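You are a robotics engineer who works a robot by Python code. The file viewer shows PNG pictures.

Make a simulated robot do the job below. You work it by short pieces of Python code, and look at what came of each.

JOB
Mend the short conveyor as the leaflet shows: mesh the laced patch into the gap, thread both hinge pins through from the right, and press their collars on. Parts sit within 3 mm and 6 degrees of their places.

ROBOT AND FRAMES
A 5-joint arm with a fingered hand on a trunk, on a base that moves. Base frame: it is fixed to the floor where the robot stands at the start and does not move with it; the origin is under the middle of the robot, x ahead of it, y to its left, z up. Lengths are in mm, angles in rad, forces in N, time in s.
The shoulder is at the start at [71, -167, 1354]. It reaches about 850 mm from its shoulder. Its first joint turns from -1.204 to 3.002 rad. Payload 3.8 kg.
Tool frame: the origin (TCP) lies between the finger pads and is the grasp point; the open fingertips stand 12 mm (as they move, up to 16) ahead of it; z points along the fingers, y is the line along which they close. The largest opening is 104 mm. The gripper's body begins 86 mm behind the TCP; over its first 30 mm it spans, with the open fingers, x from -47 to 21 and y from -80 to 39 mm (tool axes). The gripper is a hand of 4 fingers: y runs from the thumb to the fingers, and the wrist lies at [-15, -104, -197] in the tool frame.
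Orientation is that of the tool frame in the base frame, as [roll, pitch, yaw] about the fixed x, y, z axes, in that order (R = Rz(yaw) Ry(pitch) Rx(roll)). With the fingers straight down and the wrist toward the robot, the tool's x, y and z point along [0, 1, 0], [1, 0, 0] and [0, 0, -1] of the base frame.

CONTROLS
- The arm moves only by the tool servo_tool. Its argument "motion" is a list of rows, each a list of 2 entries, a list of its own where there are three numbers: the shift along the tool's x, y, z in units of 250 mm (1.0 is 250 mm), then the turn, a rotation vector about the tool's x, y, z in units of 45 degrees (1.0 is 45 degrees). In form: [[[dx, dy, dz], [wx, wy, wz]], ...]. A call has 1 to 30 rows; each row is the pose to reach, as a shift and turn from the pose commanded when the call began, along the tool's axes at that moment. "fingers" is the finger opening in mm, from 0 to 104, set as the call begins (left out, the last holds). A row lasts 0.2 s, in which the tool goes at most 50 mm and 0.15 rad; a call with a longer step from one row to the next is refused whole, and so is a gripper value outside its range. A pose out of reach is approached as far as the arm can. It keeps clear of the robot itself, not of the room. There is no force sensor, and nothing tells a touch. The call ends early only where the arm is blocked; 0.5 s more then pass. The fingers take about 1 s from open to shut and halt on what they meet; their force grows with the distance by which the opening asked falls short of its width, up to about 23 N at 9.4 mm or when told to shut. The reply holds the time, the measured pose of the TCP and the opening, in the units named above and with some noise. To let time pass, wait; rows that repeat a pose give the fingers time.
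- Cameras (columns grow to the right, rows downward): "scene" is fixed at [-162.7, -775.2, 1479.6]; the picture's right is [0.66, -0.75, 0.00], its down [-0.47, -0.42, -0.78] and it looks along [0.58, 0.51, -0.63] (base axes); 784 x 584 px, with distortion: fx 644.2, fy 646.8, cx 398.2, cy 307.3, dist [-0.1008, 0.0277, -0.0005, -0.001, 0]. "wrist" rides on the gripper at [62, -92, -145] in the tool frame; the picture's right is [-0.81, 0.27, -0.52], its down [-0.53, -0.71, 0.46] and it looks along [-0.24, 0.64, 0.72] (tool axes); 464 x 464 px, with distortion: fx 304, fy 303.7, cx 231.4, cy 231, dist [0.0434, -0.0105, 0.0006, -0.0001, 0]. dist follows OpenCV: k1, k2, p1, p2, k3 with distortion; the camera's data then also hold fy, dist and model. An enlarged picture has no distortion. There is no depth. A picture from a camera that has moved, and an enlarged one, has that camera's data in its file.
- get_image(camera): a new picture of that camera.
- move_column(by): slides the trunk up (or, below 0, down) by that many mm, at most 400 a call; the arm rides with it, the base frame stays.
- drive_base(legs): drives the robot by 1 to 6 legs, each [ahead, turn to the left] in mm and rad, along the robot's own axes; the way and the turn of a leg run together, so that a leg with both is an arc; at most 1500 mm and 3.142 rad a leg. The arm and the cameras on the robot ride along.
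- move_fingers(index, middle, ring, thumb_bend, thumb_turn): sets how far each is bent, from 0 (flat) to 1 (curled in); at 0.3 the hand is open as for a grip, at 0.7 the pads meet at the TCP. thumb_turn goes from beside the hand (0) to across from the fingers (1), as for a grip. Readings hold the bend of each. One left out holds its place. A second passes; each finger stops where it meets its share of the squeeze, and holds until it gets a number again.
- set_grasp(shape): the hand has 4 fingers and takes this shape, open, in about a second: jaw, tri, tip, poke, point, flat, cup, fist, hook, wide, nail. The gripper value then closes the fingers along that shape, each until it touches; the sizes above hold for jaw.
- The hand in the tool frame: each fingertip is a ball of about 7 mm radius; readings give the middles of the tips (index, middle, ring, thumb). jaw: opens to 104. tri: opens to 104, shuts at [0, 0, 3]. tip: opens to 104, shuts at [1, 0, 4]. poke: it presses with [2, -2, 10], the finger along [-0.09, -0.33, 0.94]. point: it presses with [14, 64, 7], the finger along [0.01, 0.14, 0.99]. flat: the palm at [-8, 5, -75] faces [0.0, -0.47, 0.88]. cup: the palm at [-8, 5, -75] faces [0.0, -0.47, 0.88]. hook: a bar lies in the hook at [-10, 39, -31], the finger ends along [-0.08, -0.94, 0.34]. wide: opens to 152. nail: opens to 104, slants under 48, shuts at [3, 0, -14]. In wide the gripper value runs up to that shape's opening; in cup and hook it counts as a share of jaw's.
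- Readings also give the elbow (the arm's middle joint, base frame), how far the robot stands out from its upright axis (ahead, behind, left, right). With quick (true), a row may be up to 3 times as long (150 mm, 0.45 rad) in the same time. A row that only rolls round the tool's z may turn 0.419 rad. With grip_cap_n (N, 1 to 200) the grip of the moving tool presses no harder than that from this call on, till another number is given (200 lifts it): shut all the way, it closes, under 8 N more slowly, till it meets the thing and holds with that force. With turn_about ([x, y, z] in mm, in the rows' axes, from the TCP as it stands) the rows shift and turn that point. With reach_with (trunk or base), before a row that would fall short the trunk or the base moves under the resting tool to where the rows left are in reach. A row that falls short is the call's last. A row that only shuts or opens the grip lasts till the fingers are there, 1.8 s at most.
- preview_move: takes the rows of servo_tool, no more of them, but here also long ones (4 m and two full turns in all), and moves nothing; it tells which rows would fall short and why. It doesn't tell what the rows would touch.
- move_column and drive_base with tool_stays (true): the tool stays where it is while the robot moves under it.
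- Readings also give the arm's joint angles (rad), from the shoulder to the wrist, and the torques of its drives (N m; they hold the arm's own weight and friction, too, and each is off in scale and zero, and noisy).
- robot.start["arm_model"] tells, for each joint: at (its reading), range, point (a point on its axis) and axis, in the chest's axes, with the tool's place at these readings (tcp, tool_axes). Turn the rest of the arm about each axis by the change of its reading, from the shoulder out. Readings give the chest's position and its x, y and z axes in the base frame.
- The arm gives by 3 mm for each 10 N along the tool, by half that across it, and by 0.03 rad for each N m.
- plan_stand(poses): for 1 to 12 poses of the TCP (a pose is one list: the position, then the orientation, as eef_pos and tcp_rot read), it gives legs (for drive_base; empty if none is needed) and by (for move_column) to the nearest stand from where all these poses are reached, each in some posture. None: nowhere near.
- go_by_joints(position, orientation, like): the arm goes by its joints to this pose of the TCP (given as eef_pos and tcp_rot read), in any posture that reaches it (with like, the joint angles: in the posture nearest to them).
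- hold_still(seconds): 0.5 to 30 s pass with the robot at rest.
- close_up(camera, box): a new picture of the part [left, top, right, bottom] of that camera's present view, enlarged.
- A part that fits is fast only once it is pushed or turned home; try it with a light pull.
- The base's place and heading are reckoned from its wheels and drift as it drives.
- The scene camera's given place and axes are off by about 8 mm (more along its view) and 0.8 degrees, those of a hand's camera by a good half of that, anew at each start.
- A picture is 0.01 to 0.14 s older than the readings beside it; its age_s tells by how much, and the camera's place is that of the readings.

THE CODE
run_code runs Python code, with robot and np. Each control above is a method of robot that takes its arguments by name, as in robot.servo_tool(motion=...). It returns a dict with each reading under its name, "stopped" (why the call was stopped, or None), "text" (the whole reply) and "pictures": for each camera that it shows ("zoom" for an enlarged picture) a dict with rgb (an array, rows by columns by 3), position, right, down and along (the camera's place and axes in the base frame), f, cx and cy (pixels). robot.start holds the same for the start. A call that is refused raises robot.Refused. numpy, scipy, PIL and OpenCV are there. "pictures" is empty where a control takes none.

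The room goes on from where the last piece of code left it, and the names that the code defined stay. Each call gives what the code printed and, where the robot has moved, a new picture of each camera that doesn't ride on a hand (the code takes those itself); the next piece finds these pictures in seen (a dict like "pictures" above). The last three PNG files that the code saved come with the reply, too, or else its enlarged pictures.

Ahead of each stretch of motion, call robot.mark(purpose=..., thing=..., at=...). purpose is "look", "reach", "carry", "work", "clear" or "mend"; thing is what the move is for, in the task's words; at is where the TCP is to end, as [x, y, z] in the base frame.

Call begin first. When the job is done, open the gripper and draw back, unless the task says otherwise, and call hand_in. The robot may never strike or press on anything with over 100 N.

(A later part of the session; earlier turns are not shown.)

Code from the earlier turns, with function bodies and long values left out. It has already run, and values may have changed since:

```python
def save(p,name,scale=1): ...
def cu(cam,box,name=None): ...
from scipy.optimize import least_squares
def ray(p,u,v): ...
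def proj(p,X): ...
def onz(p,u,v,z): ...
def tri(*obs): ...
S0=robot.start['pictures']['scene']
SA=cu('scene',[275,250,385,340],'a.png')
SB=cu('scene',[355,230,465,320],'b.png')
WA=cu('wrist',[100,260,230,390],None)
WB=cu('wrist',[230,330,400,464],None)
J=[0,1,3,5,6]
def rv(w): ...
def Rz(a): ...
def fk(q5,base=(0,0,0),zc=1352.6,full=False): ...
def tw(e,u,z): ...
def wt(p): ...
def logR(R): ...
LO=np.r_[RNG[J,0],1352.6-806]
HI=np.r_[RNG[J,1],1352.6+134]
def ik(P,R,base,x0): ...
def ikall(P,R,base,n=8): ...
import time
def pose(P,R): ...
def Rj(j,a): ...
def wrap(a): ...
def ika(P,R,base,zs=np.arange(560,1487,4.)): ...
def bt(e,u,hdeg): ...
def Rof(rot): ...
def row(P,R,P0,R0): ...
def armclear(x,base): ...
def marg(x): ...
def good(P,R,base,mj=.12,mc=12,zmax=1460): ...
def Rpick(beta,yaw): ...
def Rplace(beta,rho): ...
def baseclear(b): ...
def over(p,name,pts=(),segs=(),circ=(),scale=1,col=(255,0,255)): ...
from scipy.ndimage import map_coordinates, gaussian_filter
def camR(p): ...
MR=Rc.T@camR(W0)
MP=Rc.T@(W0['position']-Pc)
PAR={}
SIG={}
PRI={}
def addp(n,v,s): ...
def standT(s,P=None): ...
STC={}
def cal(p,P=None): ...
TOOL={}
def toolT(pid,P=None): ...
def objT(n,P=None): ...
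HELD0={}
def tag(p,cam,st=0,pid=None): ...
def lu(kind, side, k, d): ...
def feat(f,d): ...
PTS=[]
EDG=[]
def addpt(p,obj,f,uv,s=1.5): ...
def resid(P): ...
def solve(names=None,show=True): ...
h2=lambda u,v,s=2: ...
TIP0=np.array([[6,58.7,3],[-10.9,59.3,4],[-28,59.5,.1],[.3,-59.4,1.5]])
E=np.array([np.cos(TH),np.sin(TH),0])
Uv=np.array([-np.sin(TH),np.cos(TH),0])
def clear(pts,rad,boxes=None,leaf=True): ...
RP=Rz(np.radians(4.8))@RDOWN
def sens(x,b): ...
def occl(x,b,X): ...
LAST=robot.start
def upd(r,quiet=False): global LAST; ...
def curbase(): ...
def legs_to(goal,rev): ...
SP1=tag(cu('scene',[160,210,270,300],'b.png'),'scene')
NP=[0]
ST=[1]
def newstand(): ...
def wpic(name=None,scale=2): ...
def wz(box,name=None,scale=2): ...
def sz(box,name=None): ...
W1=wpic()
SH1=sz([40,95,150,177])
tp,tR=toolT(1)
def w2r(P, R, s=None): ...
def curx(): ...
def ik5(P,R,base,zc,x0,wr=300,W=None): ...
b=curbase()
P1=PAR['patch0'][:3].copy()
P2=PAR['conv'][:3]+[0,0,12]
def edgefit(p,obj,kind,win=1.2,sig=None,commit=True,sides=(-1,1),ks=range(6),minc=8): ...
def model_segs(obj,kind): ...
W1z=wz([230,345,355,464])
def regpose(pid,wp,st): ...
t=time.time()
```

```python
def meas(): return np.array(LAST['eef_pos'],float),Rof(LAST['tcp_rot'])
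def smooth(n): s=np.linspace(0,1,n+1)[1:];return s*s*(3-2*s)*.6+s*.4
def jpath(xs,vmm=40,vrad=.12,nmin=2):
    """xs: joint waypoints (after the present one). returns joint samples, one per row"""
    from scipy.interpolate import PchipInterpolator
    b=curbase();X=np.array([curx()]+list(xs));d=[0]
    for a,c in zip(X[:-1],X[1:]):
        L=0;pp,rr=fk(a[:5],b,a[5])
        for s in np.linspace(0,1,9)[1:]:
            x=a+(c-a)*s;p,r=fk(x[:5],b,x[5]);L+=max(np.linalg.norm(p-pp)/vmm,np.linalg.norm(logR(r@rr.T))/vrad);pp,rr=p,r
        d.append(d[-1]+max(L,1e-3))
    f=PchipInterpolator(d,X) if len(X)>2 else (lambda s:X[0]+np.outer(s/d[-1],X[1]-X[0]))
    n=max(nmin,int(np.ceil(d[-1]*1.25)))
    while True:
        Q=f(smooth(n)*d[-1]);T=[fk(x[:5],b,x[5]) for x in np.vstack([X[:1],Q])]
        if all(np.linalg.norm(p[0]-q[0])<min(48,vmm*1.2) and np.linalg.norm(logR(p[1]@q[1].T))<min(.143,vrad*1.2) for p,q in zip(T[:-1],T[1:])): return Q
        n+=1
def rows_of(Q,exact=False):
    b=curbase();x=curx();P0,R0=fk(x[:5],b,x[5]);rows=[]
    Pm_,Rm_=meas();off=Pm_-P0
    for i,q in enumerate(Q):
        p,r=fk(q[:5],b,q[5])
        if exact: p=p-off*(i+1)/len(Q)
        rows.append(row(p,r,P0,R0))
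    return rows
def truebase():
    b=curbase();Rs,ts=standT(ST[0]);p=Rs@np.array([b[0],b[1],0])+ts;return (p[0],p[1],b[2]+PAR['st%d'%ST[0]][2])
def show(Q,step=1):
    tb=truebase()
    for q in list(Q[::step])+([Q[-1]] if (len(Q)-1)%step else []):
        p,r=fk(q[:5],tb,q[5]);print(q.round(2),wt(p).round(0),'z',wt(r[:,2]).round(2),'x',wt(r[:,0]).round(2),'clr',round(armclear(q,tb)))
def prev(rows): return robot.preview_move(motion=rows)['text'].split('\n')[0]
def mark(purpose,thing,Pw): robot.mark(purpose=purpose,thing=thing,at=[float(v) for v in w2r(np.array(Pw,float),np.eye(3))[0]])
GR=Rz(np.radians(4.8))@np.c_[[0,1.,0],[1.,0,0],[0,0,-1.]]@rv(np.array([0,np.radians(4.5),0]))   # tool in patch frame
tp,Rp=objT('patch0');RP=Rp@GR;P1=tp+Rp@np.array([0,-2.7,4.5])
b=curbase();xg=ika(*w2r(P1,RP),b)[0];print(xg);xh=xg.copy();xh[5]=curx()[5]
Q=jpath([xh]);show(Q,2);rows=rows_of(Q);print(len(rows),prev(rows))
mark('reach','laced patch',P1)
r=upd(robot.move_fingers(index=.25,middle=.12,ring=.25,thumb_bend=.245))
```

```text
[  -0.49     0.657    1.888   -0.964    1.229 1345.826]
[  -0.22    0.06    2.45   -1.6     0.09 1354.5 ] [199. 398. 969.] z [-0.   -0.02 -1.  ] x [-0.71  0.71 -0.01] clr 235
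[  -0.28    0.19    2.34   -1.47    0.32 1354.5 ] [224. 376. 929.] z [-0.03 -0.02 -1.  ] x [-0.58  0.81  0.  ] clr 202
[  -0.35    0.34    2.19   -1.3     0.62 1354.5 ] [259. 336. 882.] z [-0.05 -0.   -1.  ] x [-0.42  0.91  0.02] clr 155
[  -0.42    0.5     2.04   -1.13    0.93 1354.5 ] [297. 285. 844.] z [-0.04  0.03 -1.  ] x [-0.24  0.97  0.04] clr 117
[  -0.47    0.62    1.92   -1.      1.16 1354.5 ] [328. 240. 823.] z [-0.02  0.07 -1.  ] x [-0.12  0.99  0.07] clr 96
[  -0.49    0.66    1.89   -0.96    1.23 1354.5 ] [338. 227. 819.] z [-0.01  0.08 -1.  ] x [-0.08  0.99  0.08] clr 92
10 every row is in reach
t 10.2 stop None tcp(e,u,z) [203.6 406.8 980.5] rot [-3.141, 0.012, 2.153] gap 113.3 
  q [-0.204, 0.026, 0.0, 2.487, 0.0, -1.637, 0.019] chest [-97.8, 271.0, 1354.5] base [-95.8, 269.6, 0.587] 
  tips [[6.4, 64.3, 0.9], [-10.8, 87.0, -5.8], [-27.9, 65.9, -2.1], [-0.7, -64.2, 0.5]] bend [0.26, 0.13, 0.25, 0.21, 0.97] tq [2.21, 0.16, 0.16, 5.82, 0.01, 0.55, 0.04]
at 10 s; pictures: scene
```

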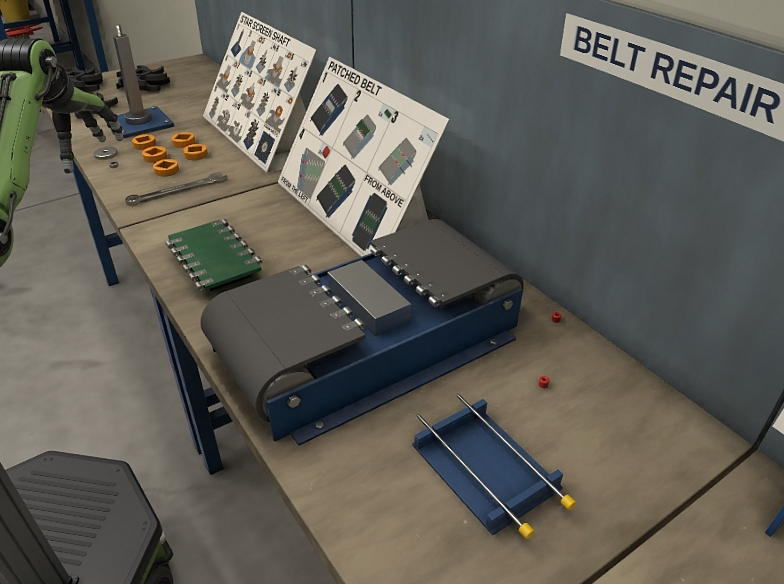

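```python
def ikw(P,R,x0,zc=None,wr=100,W=None):
    Pr,Rr=w2r(P,R);return ik5(Pr,Rr,curbase(),curx()[5] if zc is None else zc,x0,wr,W)
xa,ea,wa=ikw(P1+[0,0,85]+Uv*25-E*15,RP,xg);xh,eh,wh=ikw(P1+[0,0,32],RP,xg);print(ea,wa,eh,wh)
Q=jpath([xa,xh]);show(Q,2);rows=rows_of(Q);pv=prev(rows);print(len(rows),pv)
if pv.startswith('every'):
    r=upd(robot.servo_tool(motion=rows));print('aim',fk(xh[:5],curbase(),xh[5])[0],r['eef_pos'],xh)
    W2=wpic('a.png');S2=sz([150,180,300,300],'b.png')
```

```text
[-0.443  0.305 -0.388] [-0.014 -0.033 -0.009] [-0.207  0.095 -0.14 ] [-0.006 -0.016 -0.004]
[  -0.23    0.1     2.49   -1.64    0.15 1354.5 ] [199. 386. 975.] z [-0.01 -0.02 -1.  ] x [-0.68  0.74 -0.01] clr 226
[  -0.31    0.31    2.46   -1.61    0.52 1354.5 ] [228. 340. 959.] z [-0.03 -0.03 -1.  ] x [-0.47  0.88 -0.01] clr 185
[  -0.39    0.53    2.4    -1.52    0.92 1354.5 ] [267. 299. 944.] z [-0.01  0.01 -1.  ] x [-0.25  0.97  0.01] clr 173
[  -0.46    0.68    2.29   -1.39    1.2  1354.5 ] [303. 271. 924.] z [ 0.03  0.06 -1.  ] x [-0.11  0.99  0.05] clr 185
[  -0.5     0.72    2.17   -1.24    1.28 1354.5 ] [322. 252. 896.] z [ 0.03  0.07 -1.  ] x [-0.08  0.99  0.07] clr 169
[  -0.51    0.72    2.02   -1.08    1.28 1354.5 ] [335. 234. 857.] z [ 0.02  0.07 -1.  ] x [-0.08  0.99  0.07] clr 130
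[  -0.52    0.71    1.97   -1.02    1.28 1354.5 ] [338. 227. 842.] z [ 0.01  0.08 -1.  ] x [-0.08  0.99  0.07] clr 116
12 every row is in reach
t 13.1 stop None tcp(e,u,z) [350.3 231.9 841.7] rot [3.126, -0.07, 1.403] gap 113.9 
  q [-0.511, 0.703, 0.0, 1.972, 0.0, -1.031, 1.272] chest [-97.8, 270.8, 1354.5] base [-95.8, 269.6, 0.587] 
  tips [[6.4, 64.3, 0.9], [-10.4, 88.8, -5.1], [-27.9, 65.9, -2.1], [-0.7, -64.2, 0.5]] bend [0.26, 0.12, 0.25, 0.2, 0.98] tq [0.86, 6.99, 0.11, 5.44, 0.01, 0.19, 0.09]
aim [397.305 134.501 842.186] [397.3, 136.4, 841.7] [  -0.516    0.708    1.97    -1.024    1.279 1354.5  ]
at 13 s; pictures: scene, a.png, b.png
```

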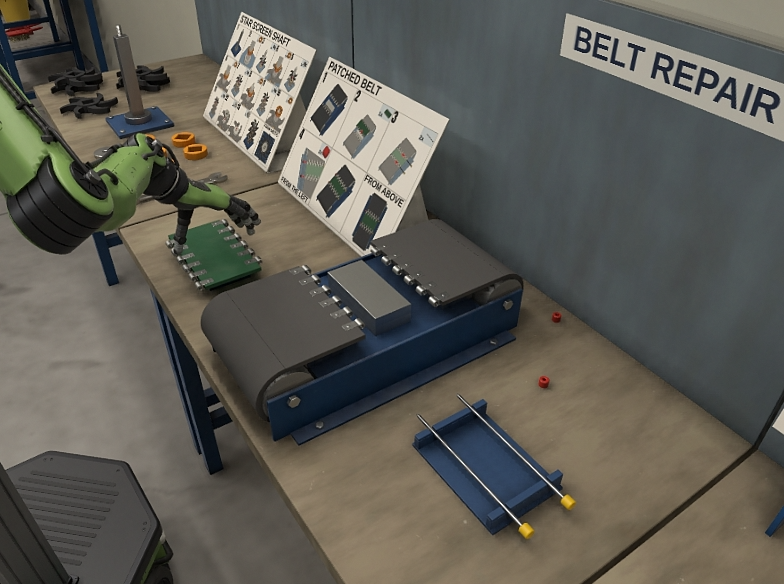

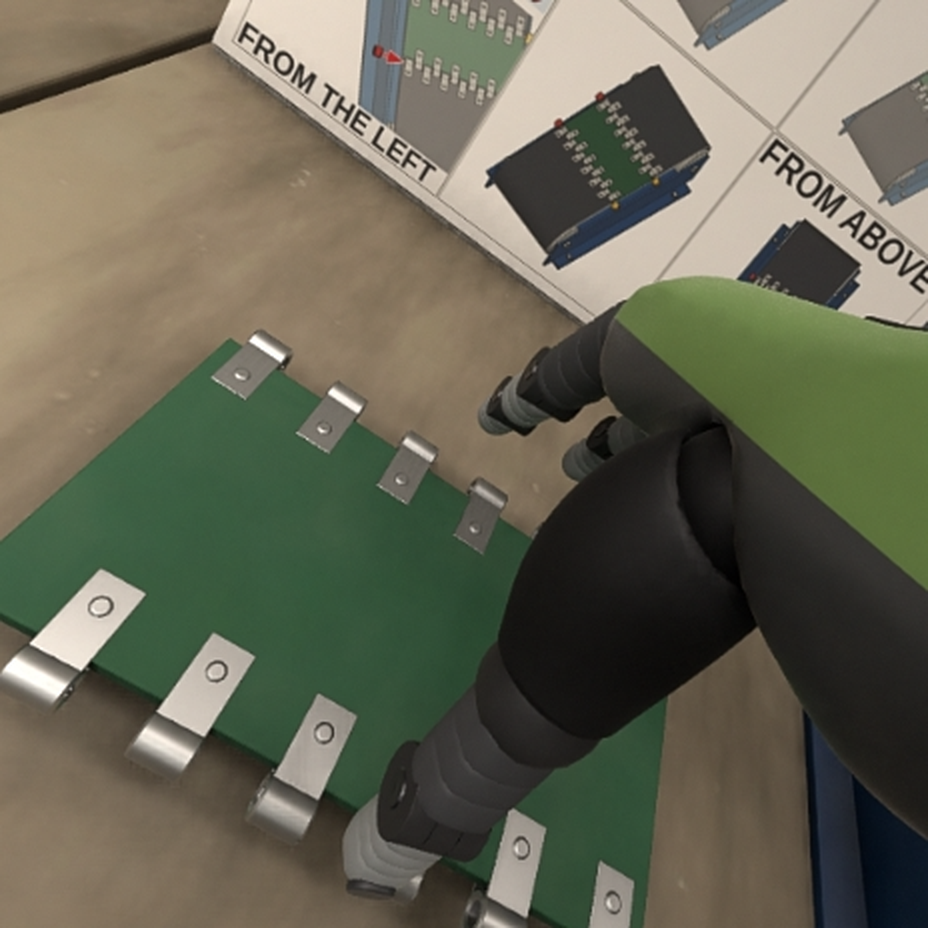

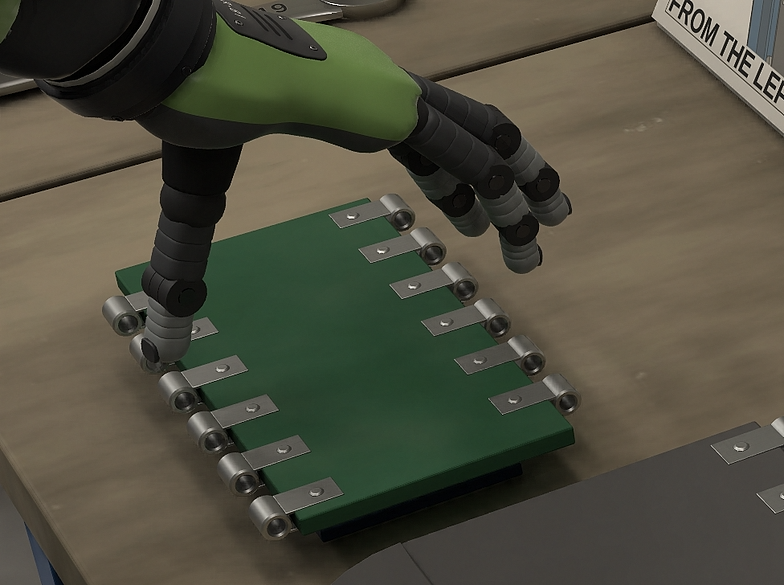

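```python
_LC={}
def lin(f):
    key=repr(f)
    if key not in _LC:
        n=len(PAR['dim']);c=feat(f,np.zeros(n));_LC[key]=(np.array([feat(f,np.eye(n)[i])-c for i in range(n)]).T,c)
    return _LC[key]
def groups():
    G={}
    for p,o,f,uv,s in PTS: G.setdefault((id(p),o),[p,o,[],[]])[2].append((f,uv,s))
    for p,o,fa,fb,uv,s in EDG:
        for q in uv: G.setdefault((id(p),o),[p,o,[],[]])[3].append((fa,fb,q,s))
    out=[]
    for p,o,pt,ed in G.values():
        fs=[a[0] for a in pt]+[a[0] for a in ed]+[a[1] for a in ed]
        A=np.array([lin(f)[0] for f in fs]);c=np.array([lin(f)[1] for f in fs])
        dep={'dim'}|({'sc'} if p['cam']=='scene' else {'wc','st%d'%p['st'],'pn%s'%p['pid']})
        dep|=({o[0],'pn%s'%o[1],'st%d'%TOOL[o[1]][2]} if isinstance(o,tuple) else {o})
        out.append(dict(p=p,o=o,A=A,c=c,n=len(pt),m=len(ed),uv=np.array([a[1] for a in pt]).reshape(-1,2),s=np.array([a[2] for a in pt]),euv=np.array([a[2] for a in ed]).reshape(-1,2),es=np.array([a[3] for a in ed]),dep=dep))
    return out
def gres(g,P):
    t,R=objT(g['o'],P);q=proj(cal(g['p'],P),(g['A']@P['dim']+g['c'])@R.T+t);n,m=g['n'],g['m']
    r=((q[:n]-g['uv'])/g['s'][:,None]).ravel()
    if m:
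        a,b=q[n:n+m],q[n+m:];nn=np.c_[b[:,1]-a[:,1],a[:,0]-b[:,0]];nn/=np.linalg.norm(nn,axis=1)[:,None]
        r=np.r_[r,((g['euv']-a)*nn).sum(1)/g['es']]
    return r
SD_={}
def solve(names=None,show=True,it=6):
    names=names or list(PAR);G=[g for g in groups() if g['dep']&set(names)];ix=np.cumsum([0]+[len(PAR[n]) for n in names])
    sg=np.concatenate([SIG[n] for n in names]);pr=np.concatenate([PRI[n] for n in names])
    for _ in range(it):
        rs=[gres(g,PAR) for g in G];of=np.cumsum([0]+[len(r) for r in rs]);r=np.concatenate(rs);Jm=np.zeros((len(r),ix[-1]))
        for i,n in enumerate(names):
            gs=[k for k,g in enumerate(G) if n in g['dep']]
            for j in range(len(PAR[n])):
                P=dict(PAR);P[n]=PAR[n].copy();P[n][j]+=1e-4*SIG[n][j]
                for k in gs: Jm[of[k]:of[k+1],ix[i]+j]=(gres(G[k],P)-rs[k])/1e-4
        w=1/np.sqrt(1+r*r/4);x=(np.concatenate([PAR[n] for n in names])-pr)/sg
        H=Jm.T@(Jm*w[:,None])+np.eye(len(x));dx=-np.linalg.solve(H,Jm.T@(w*r)+x);v=pr+(x+dx)*sg
        for i,n in enumerate(names): PAR[n]=v[ix[i]:ix[i+1]]
        if dx@H@dx<.01: break
    sd=np.sqrt(np.diag(np.linalg.inv(H)))*sg;r=np.concatenate([gres(g,PAR) for g in G])
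    for i,n in enumerate(names): SD_[n]=sd[ix[i]:ix[i+1]]
    if show:
        print('rms',np.sqrt(np.mean(r**2)).round(2),'n',len(r),'max',np.abs(r).max().round(1))
        for n in (names if show is True else show):
            if not n.startswith('pn') or show is not True: print(n,np.round(PAR[n],4).tolist(),'+-',np.round(SD_[n],3).tolist())
for f,s in [((-1,0),(101,606)),((-1,1),(217,671)),((-1,2),(324,732)),((-1,4),(521,847)),((-1,5),(613,902)),((1,0),(241,375)),((1,1),(323,428)),((1,2),(401,479)),((1,3),(474,528))]: addpt(W2,'patch0',('riv','p',*f),h2(*s),1)
t=time.time();solve(show=False)
for bx in ([0,270,190,460],[95,155,265,325],[215,350,329,464]): print(len(edgefit(wz(bx),'patch0','p')),end=' ')
solve();print(time.time()-t)
def tipsW(pid=None):
    tp,tR=toolT(pid or NP[0]);return np.array(LAST['fingertips'])@tR.T+tp
TR=[7,7,7,8.2]
T=tipsW()
S2a=sz([155,185,265,267]);over(cal(S2a),'a.png',circ=list(zip(T,TR)),pts=T)
W2a=wz([225,175,315,265]);over(cal(W2a),'b.png',circ=list(zip(T,TR)),pts=T,scale=2)
W2b=wz([150,380,230,460]);over(cal(W2b),'c.png',circ=list(zip(T,TR)),pts=T,scale=1.5)
tp,Rp=objT('patch0');print((T-tp)@Rp)
```

```text
9 12 6 rms 0.4 n 440 max 2.3
sc [0.0119, 0.0157, -0.0073, 10.2107, -3.3271, -5.6153] +- [0.001, 0.003, 0.002, 2.412, 2.415, 1.661]
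wc [-0.0061, 0.0074, -0.0019, -0.6029, -0.283, 9.2272] +- [0.002, 0.002, 0.002, 0.636, 0.539, 0.513]
st0 [-0.0, 0.0, -0.0] +- [0.01, 0.01, 0.0]
conv [424.8608, -227.6225, 888.0295, 0.0, -0.0, -0.2546] +- [0.743, 0.613, 0.669, 0.0, 0.0, 0.003]
patch0 [384.3661, 133.9831, 807.9273, -0.0005, 0.0001, -0.2553] +- [1.108, 0.939, 0.628, 0.001, 0.001, 0.003]
dim [32.0396, 120.32, 18.1329, 4.6436, 26.0211, 6.3517, 4.4119, 7.2163, 3.9246, 99.6977] +- [0.08, 0.311, 0.091, 0.133, 0.091, 0.025, 0.115, 0.191, 0.223, 0.335]
st1 [-12.1587, -1.7559, -0.006] +- [1.331, 1.348, 0.002]
5.923159837722778
[[ 64.892   8.98   34.177]
 [ 90.618  -6.197  39.306]
 [ 69.227 -25.209  34.767]
 [-62.617  -8.364  32.335]]
at 13 s; pictures: a.png, b.png, c.png
```

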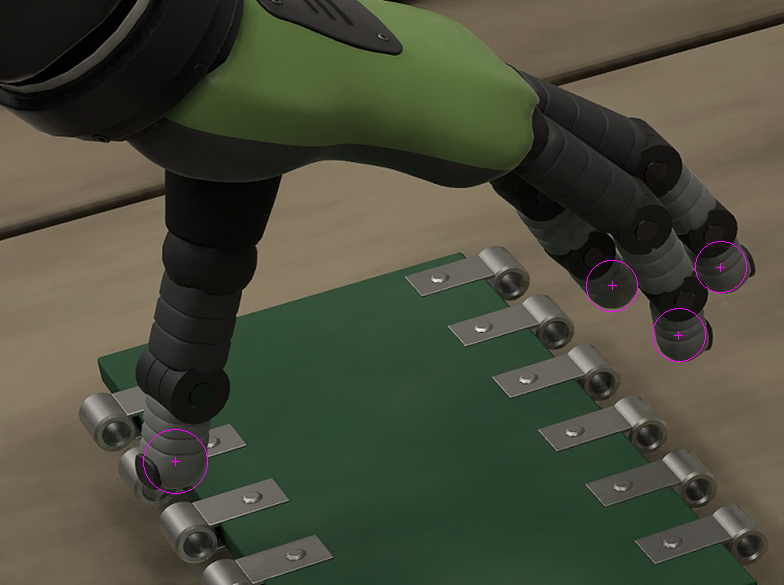

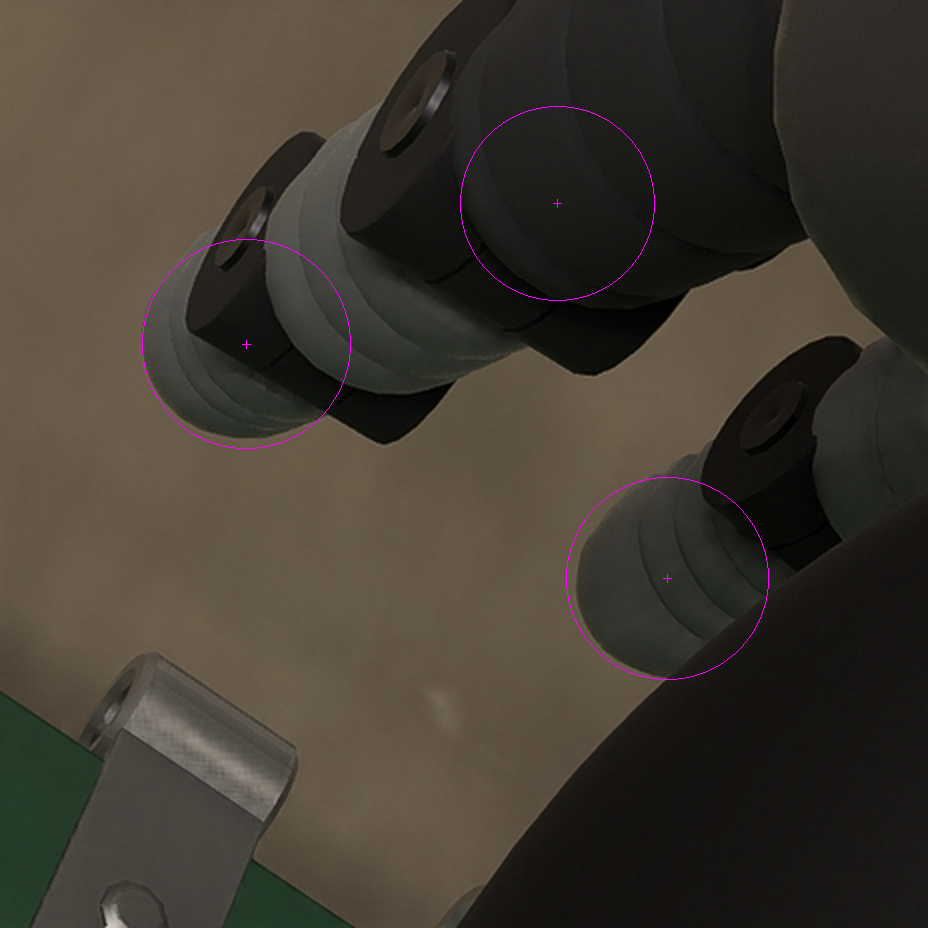

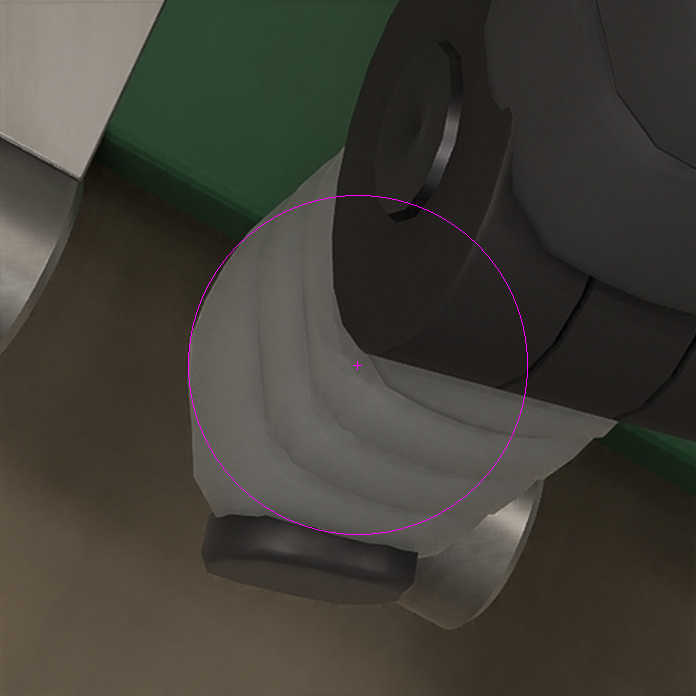

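```python
PRI['dim'][[0,1,7,8,9]]=[32,120,7,4,100];SIG['dim'][[0,1,7,8,9]]=[.03,.1,.15,.05,.3]
FT=np.array(LAST['fingertips'])
for t_,s in zip(FT,[(611,284),(722,267),(680,335),(175,461)]): addpt(S2a,('tool',2),('xyz',t_),s,2)
addpt(W2a,('tool',2),('xyz',FT[0]),h2(246,336),3);addpt(W2a,('tool',2),('xyz',FT[2]),h2(675,577),3)
solve(show=['conv','patch0','st1','pn2'])
def nowT(): return toolT(NP[0])
def fine(P,R,n=None,vmm=12,ztr=None,wr=100,via=(),**kw):
    """straight move in true world coordinates from the pose of the last wrist picture"""
    P0,R0=nowT();b=curbase();x=curx();Pk,Rk=fk(x[:5],b,x[5]);Rs,_=standT(ST[0])
    pts=[P0]+list(via)+[P];L=np.cumsum([0]+[np.linalg.norm(c-a) for a,c in zip(pts[:-1],pts[1:])]);w=logR(R@R0.T)
    n=n or max(2,int(np.ceil(max(L[-1]/vmm,np.linalg.norm(w)/.08))));Q=[];rows=[];z0=x[5]
    for s in smooth(n):
        p=np.array([np.interp(s*L[-1],L,[q[i] for q in pts]) for i in range(3)]) if L[-1]>0 else P0
        pr=Pk+Rs.T@(p-P0);rr=rv(Rs.T@w*s)@Rk
        x,e,ew=ik5(pr,rr,b,z0+((ztr-z0)*s if ztr else 0),x,wr,kw.get('W'));Q.append(x);rows.append(row(*fk(x[:5],b,x[5]),Pk,Rk))
    print('fine n',n,'end err',wt(e).round(2),np.degrees(wt(ew)).round(2),'x',x.round(3))
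    return rows,np.array(Q)
tp,Rp=objT('patch0');RP=Rp@GR
P1=tp+Rp@(np.array([-64.3,-8.1,3.2])-GR@FT[3]);print((FT@RP.T+P1-tp)@Rp)
xg=ika(*w2r(P1,RP),curbase())[0];print(xg)
rows,Q=fine(P1,RP,ztr=xg[5],vmm=7);pv=prev(rows);print(pv)
if pv.startswith('every'):
    r=upd(robot.servo_tool(motion=rows))
    W3=wpic()
    for bx in ([0,270,190,460],[95,130,265,300]): print(len(edgefit(wz(bx),'patch0','p')),end=' ')
    solve(['pn3'],show=['pn3']);T=tipsW();print((T-tp)@Rp)
    S3=sz([160,200,270,282]);over(cal(S3),'a.png',circ=list(zip(T,TR)))
    over(cal(wz([200,160,320,280])),'b.png',circ=list(zip(T,TR)),scale=1.5)
    over(cal(wz([120,345,239,464])),'c.png',circ=list(zip(T,TR)),scale=1.5)
```

```text
rms 0.41 n 452 max 2.3
conv [424.5399, -227.5408, 887.9998, -0.0, -0.0, -0.2542] +- [0.532, 0.5, 0.459, 0.0, 0.0, 0.003]
patch0 [384.1327, 133.8677, 807.9383, -0.0003, 0.0002, -0.2547] +- [1.039, 0.756, 0.401, 0.001, 0.001, 0.003]
st1 [-12.2931, -1.9943, -0.0059] +- [1.25, 1.199, 0.002]
pn2 [-0.0001, 0.0004, 0.0001, -0.0347, 0.0163, -0.0762] +- [0.001, 0.001, 0.001, 0.285, 0.272, 0.27]
[[ 63.154   9.737   3.358]
 [ 89.009  -5.371   8.022]
 [ 67.63  -24.438   3.658]
 [-64.3    -8.1     3.2  ]]
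[  -0.489    0.655    1.904   -0.98     1.227 1343.72 ]
fine n 5 end err [ 0.02 -0.    0.01] [0.01 0.07 0.02] x [  -0.493    0.658    1.907   -0.977    1.231 1343.72 ]
every row is in reach
t 15.2 stop None tcp(e,u,z) [349. 232. 811.] rot [-3.138, -0.086, 1.411] gap 113.9 
  q [-0.482, 0.637, 0.0, 1.868, 0.0, -0.941, 1.21] chest [-97.7, 270.8, 1354.5] base [-95.8, 269.6, 0.587] 
  tips [[7.4, 63.8, -0.3], [-10.4, 88.8, -5.1], [-27.9, 65.9, -2.1], [-0.7, -64.2, 0.5]] bend [0.26, 0.12, 0.25, 0.2, 0.98] tq [0.66, 5.97, 0.13, 5.67, 0.01, 0.29, -0.01]
3 11 rms 0.6 n 28 max 1.2
pn3 [0.0004, -0.0008, 0.0013, 0.826, 0.1045, -0.4457] +- [0.001, 0.001, 0.001, 0.196, 0.19, 0.217]
[[ 62.165  11.003   4.615]
 [ 88.69   -4.848   7.785]
 [ 67.379 -24.      3.464]
 [-64.629  -8.304   3.83 ]]
at 15 s; pictures: scene, a.png, b.png, c.png
```

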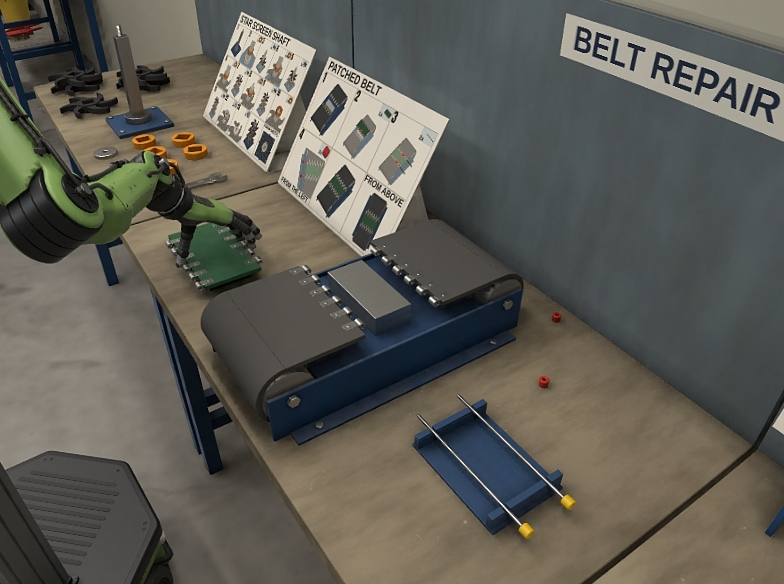

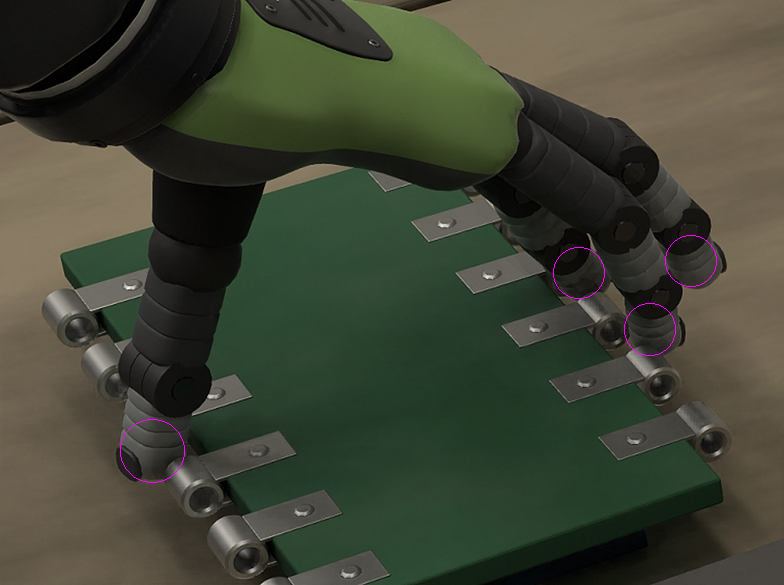

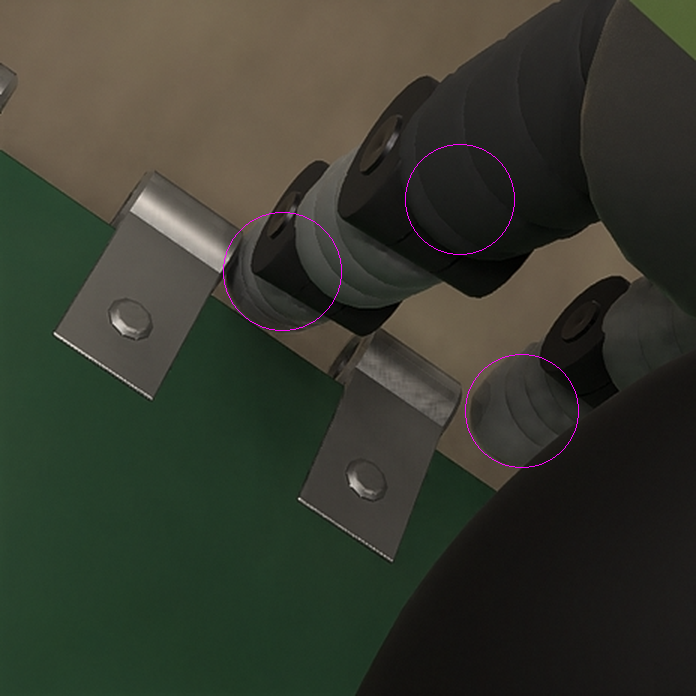

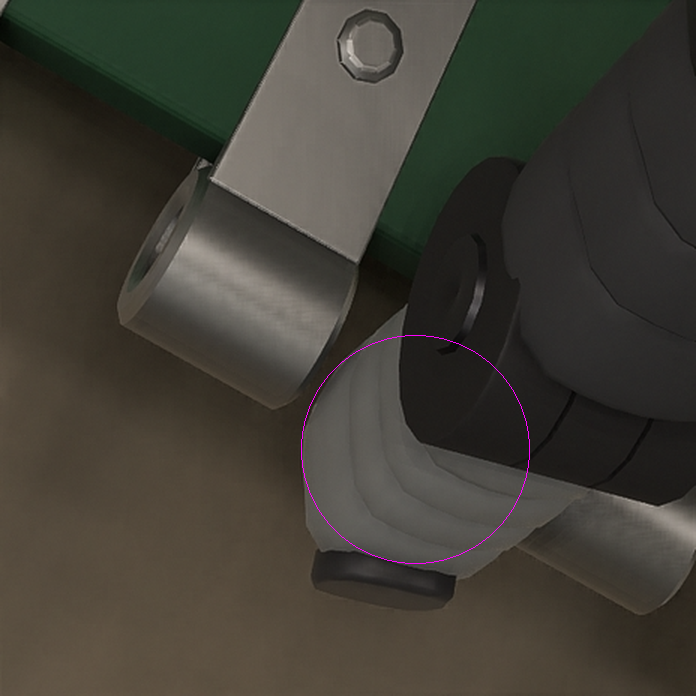

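```python
r=upd(robot.move_fingers(index=.42,ring=.42,thumb_bend=.42))
W4=wpic()
addp('patch1',PAR['patch0'],[3,3,1,.01,.01,.03])
S4=sz([160,200,270,300])
zs=[wz(bx) for bx in ([0,270,190,460],[0,150,150,300],[120,150,270,300])]
for i in range(2):
    EDG[:]=[e for e in EDG if e[1]!='patch1']
    print([len(edgefit(p,'patch1','p',win=2.5 if i==0 else 1.2)) for p in [S4]+zs]);solve(['pn4','patch1'],show=['patch1','pn4'])
tp,Rp=objT('patch1');T=tipsW();print((T-tp)@Rp,PAR['patch1']-PAR['patch0'])
over(cal(S4),'a.png',circ=list(zip(T,TR)),segs=model_segs('patch1','p'))
over(cal(wz([200,160,320,280])),'b.png',circ=list(zip(T,TR)),scale=1.5)
over(cal(wz([120,345,239,464])),'c.png',circ=list(zip(T,TR)),scale=1.5)
```

```text
t 16.9 stop None tcp(e,u,z) [349.4 231.8 810.9] rot [-3.139, -0.087, 1.413] gap 104.8 
  q [-0.485, 0.639, 0.0, 1.866, 0.0, -0.934, 1.211] chest [-97.6, 270.8, 1354.6] base [-95.8, 269.6, 0.587] 
  tips [[6.9, 58.0, 3.1], [-10.4, 88.8, -5.1], [-28.4, 53.7, 1.6], [-1.8, -60.9, -1.4]] bend [0.29, 0.12, 0.34, 0.21, 0.98] tq [-0.44, 5.96, 0.1, 5.11, 0.0, 0.05, 0.05]
[18, 0, 0, 8]
rms 0.34 n 52 max 0.9
patch1 [381.779, 132.4875, 809.2337, -0.0007, 0.0307, -0.2292] +- [0.228, 0.327, 0.253, 0.002, 0.002, 0.002]
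pn4 [0.0008, 0.0011, 0.0005, -0.2249, 0.2144, -0.121] +- [0.001, 0.001, 0.001, 0.245, 0.277, 0.255]
[28, 5, 4, 8]
rms 0.32 n 90 max 0.8
patch1 [381.7194, 132.5267, 809.212, -0.0, 0.0324, -0.2276] +- [0.175, 0.285, 0.206, 0.001, 0.001, 0.001]
pn4 [0.0008, 0.0016, 0.0007, -0.3893, 0.3544, -0.0576] +- [0.001, 0.001, 0.001, 0.215, 0.247, 0.227]
[[ 59.619  10.389   1.412]
 [ 91.33   -5.515   8.941]
 [ 57.669 -25.113  -0.212]
 [-58.497  -6.389   1.936]] [-2.413 -1.341  1.274  0.     0.032  0.027]
at 17 s; pictures: scene, a.png, b.png, c.png
```

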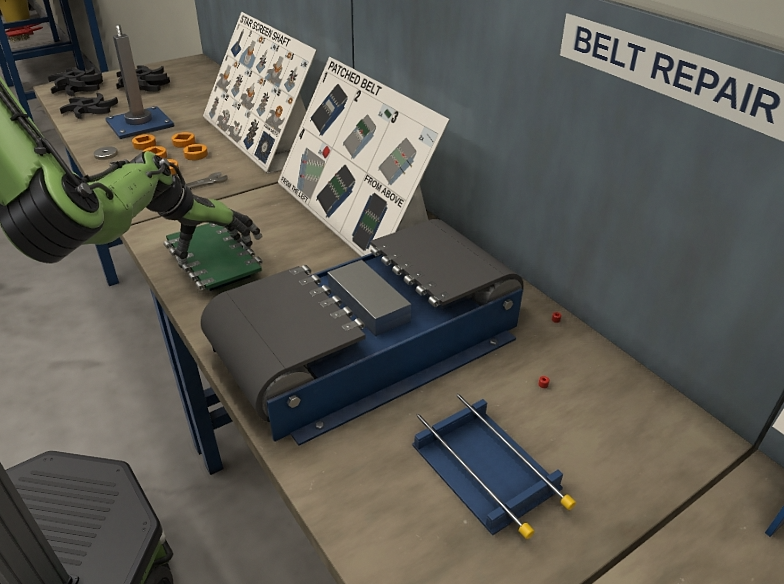

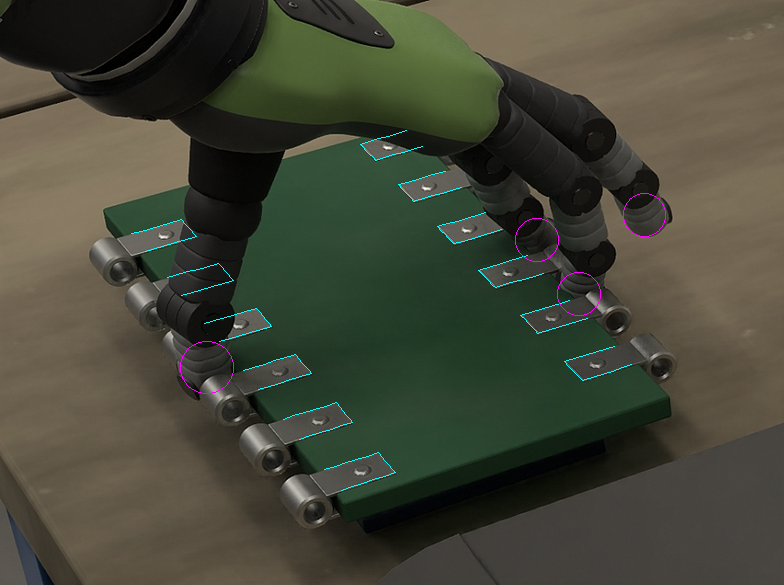

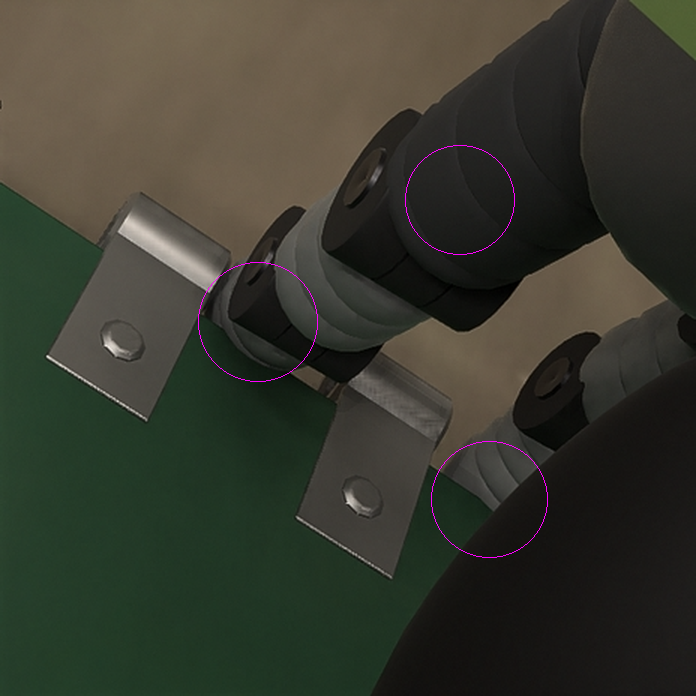

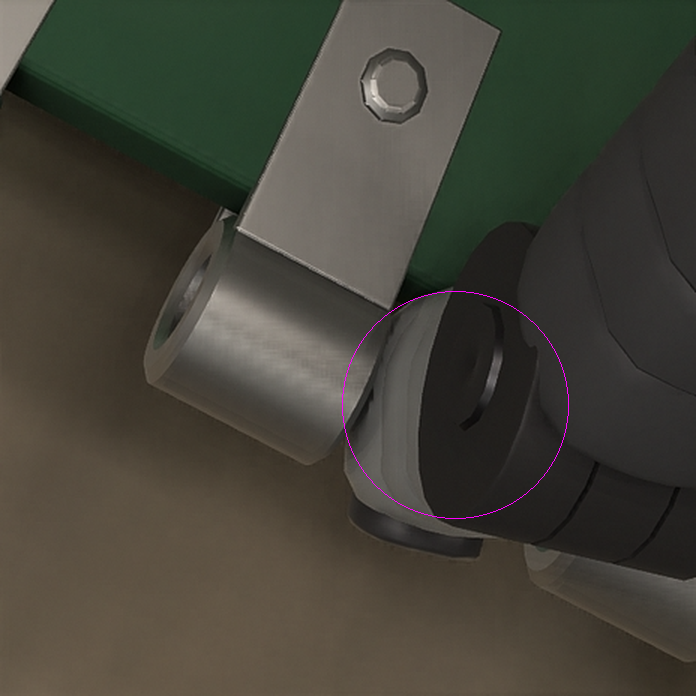

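```python
def inhand(obj):
    tp,Rp=objT(obj);P,R=nowT();return R.T@(tp-P),R.T@Rp
ph,Rh=inhand('patch1')
def tool_for(Pobj,Robj,ph,Rh): R=Robj@Rh.T;return Pobj-R@ph,R
tc,Rcv=objT('conv')
for dz in (12,27):
    Pt,Rt=tool_for(tc+[0,0,dz],Rcv,ph,Rh);s=ika(*w2r(Pt,Rt),curbase());print(dz,s,[sens(x,curbase()) for x in s])
by=float(s[0][5]-curx()[5]);print(by)
mark('carry','laced patch',Pt)
r=upd(robot.move_column(by=by))
W5=wpic('b.png')
def held(name,ph,Rh,sig=[2,2,2,.03,.03,.03]):
    HELD0[name]=Rh.copy();addp(name,[*ph,0,0,0],sig);return (name,NP[0])
def fitheld(o,pics,wins=(2.5,1.2),extra=()):
    for w in wins:
        EDG[:]=[e for e in EDG if e[1]!=o]
        print([len(edgefit(p,o,'p',win=w)) for p in pics],end=' ');solve([o[0],'pn%d'%NP[0]]+list(extra),show=[o[0],'pn%d'%NP[0]])
def sbox(X,w=110,h=82):
    u,v=proj(cal(S0),X)[0];l=int(np.clip(u-w/2,0,784-w));t_=int(np.clip(v-h/2,0,584-h));return [l,t_,l+w,t_+h]
o5=held('h5',ph,Rh)
S5=sz(sbox(objT(o5)[0],125,94));zs=[wz(bx) for bx in ([0,270,190,460],[0,150,150,300],[120,150,270,300])]
fitheld(o5,[S5]+zs)
tp,Rp=objT(o5);T=tipsW();print(ph,(T-tp)@Rp,np.degrees(wt(logR(Rp@Rcv.T))))
over(cal(S5),'a.png',circ=list(zip(T,TR)),segs=model_segs(o5,'p'))
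```

```text
12 [array([  -0.816,    1.147,    0.92 ,    0.213,    1.793, 1418.149])] [array([-1.145,  0.261,  1.   , -0.633, -5.67 , -1.069])]
27 [array([  -0.816,    1.147,    0.92 ,    0.213,    1.793, 1433.149])] [array([-1.145,  0.261,  1.   , -0.633, -5.67 , -1.069])]
78.54904363020182
t 18.4 stop None tcp(e,u,z) [348.5 230.9 889.3] rot [-3.134, -0.084, 1.411] gap 99.9 
  q [-0.482, 0.635, 0.0, 1.866, 0.0, -0.941, 1.208] chest [-96.9, 270.7, 1432.6] base [-95.8, 269.6, 0.587] 
  tips [[6.7, 54.7, 3.8], [-10.4, 88.8, -5.1], [-29.5, 54.6, 0.9], [-1.9, -59.6, 0.5]] bend [0.33, 0.12, 0.33, 0.38, 0.98] tq [0.76, 7.1, 0.15, 6.39, 0.0, 0.37, 0.12]
[0, 0, 0, 0] Traceback (most recent call last):
  File "code28", line 23, in <module>
    fitheld(o5,[S5]+zs)
    ~~~~~~~^^^^^^^^^^^^
  File "code28", line 18, in fitheld
    print([len(edgefit(p,o,'p',win=w)) for p in pics],end=' ');solve([o[0],'pn%d'%NP[0]]+list(extra),show=[o[0],'pn%d'%NP[0]])
                                                               ~~~~~^^^^^^^^^^^^^^^^^^^^^^^^^^^^^^^^^^^^^^^^^^^^^^^^^^^^^^^^^^
  File "code25", line 33, in solve
    rs=[gres(g,PAR) for g in G];of=np.cumsum([0]+[len(r) for r in rs]);r=np.concatenate(rs);Jm=np.zeros((len(r),ix[-1]))
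                                                                         ~~~~~~~~~~~~~~^^^^
ValueError: need at least one array to concatenate
at 18 s; pictures: scene, b.png
```

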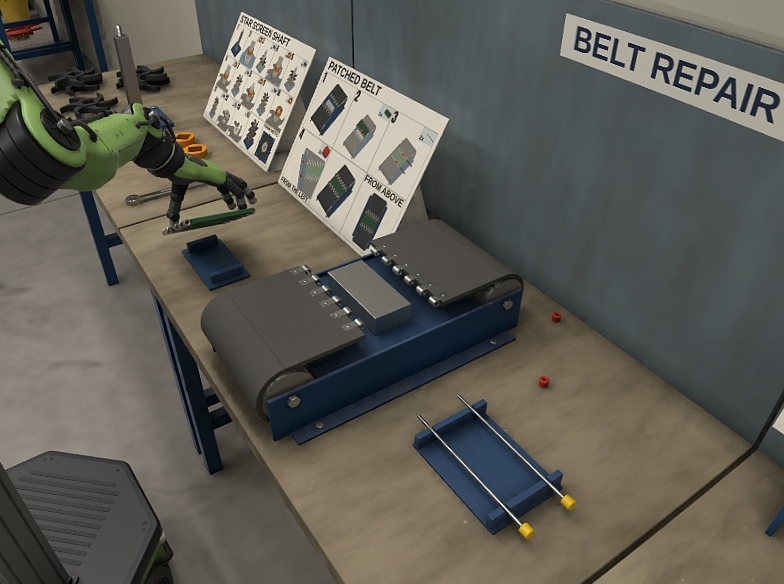

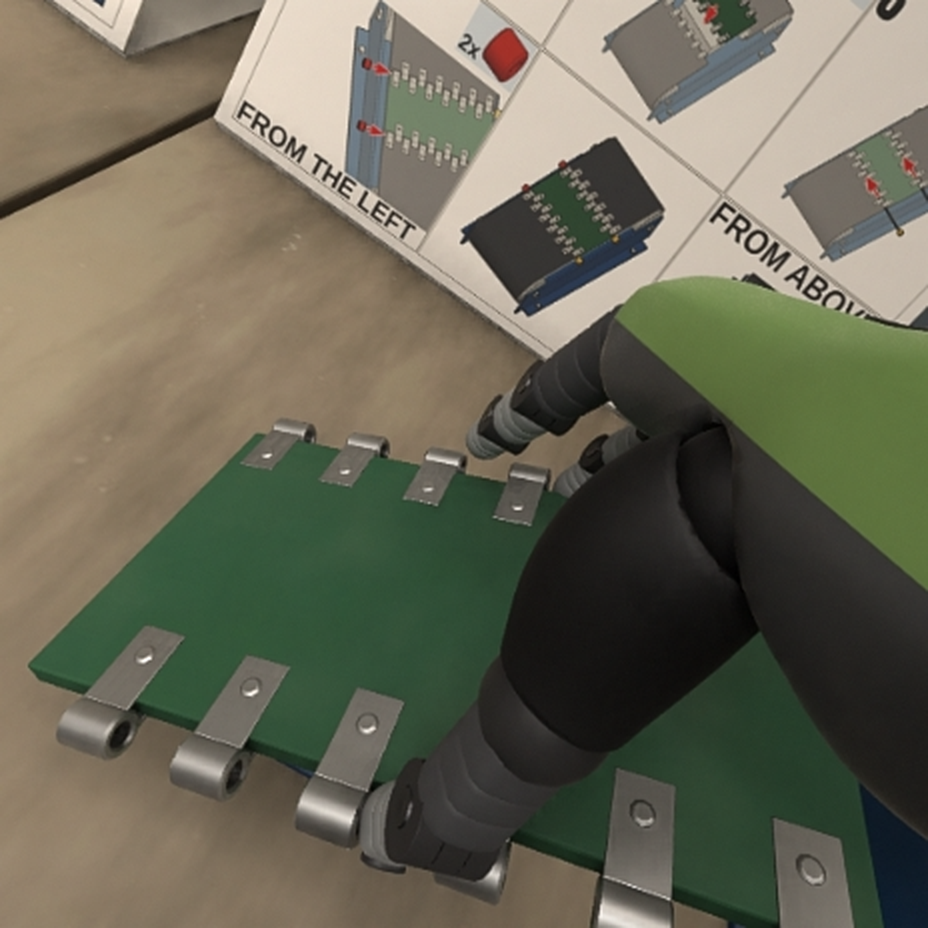

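```python
addp('h5',[*ph,0,0,0],[20,20,20,.5,.5,.5])
for f,s in [((-1,0),(145,656)),((-1,1),(251,687)),((-1,2),(367,724)),((-1,4),(643,813)),((-1,5),(811,869)),((1,0),(268,455)),((1,1),(344,471)),((1,2),(427,488)),((1,3),(517,505))]: addpt(W5,o5,('riv','p',*f),h2(*s),1)
solve(['h5'],show=['h5'],it=20)
fitheld(o5,zs,wins=(1.5,1.2))
tp,Rp=objT(o5);T=tipsW();print((T-tp)@Rp,np.degrees(wt(logR(Rp@Rcv.T))),wt(tp))
print([wt(tp+Rp@np.array([a,b,-4])).round() for a in(-53,53) for b in (-100,100)])
over(cal(S5),'a.png',circ=list(zip(T,TR)))
St=sz([170,225,260,295],'b.png');cS=cal(St)
W5b=wz([200,190,320,280],'c.png',1.5)
```

```text
rms 0.23 n 18 max 0.4
h5 [-4.7447, -1.6958, 11.462, 0.1222, -0.5456, 0.0096] +- [0.309, 0.22, 0.42, 0.008, 0.01, 0.004]
[6, 3, 11] rms 0.29 n 58 max 0.8
h5 [-4.7232, -1.5941, 11.3241, 0.12, -0.5389, 0.0087] +- [0.098, 0.127, 0.243, 0.003, 0.002, 0.001]
pn5 [-0.0, 0.0, -0.0, -0.0, -0.0, 0.0] +- [0.001, 0.001, 0.001, 0.3, 0.3, 0.3]
[6, 3, 11] rms 0.29 n 58 max 0.8
h5 [-4.7209, -1.6019, 11.3106, 0.1201, -0.539, 0.0088] +- [0.099, 0.127, 0.243, 0.003, 0.002, 0.001]
pn5 [-0.0, 0.0, -0.0, -0.0, 0.0, 0.0] +- [0.001, 0.001, 0.001, 0.3, 0.3, 0.3]
[[ 53.76    6.545  20.585]
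 [ 88.509 -11.427  22.577]
 [ 57.307 -24.361   1.849]
 [-58.727  -5.934   2.138]] [-31.616   6.455   1.133] [335.96  220.964 877.549]
[array([288., 134., 932.]), array([278., 305., 828.]), array([393., 133., 920.]), array([383., 303., 816.])]
at 18 s; pictures: a.png, b.png, c.png
```

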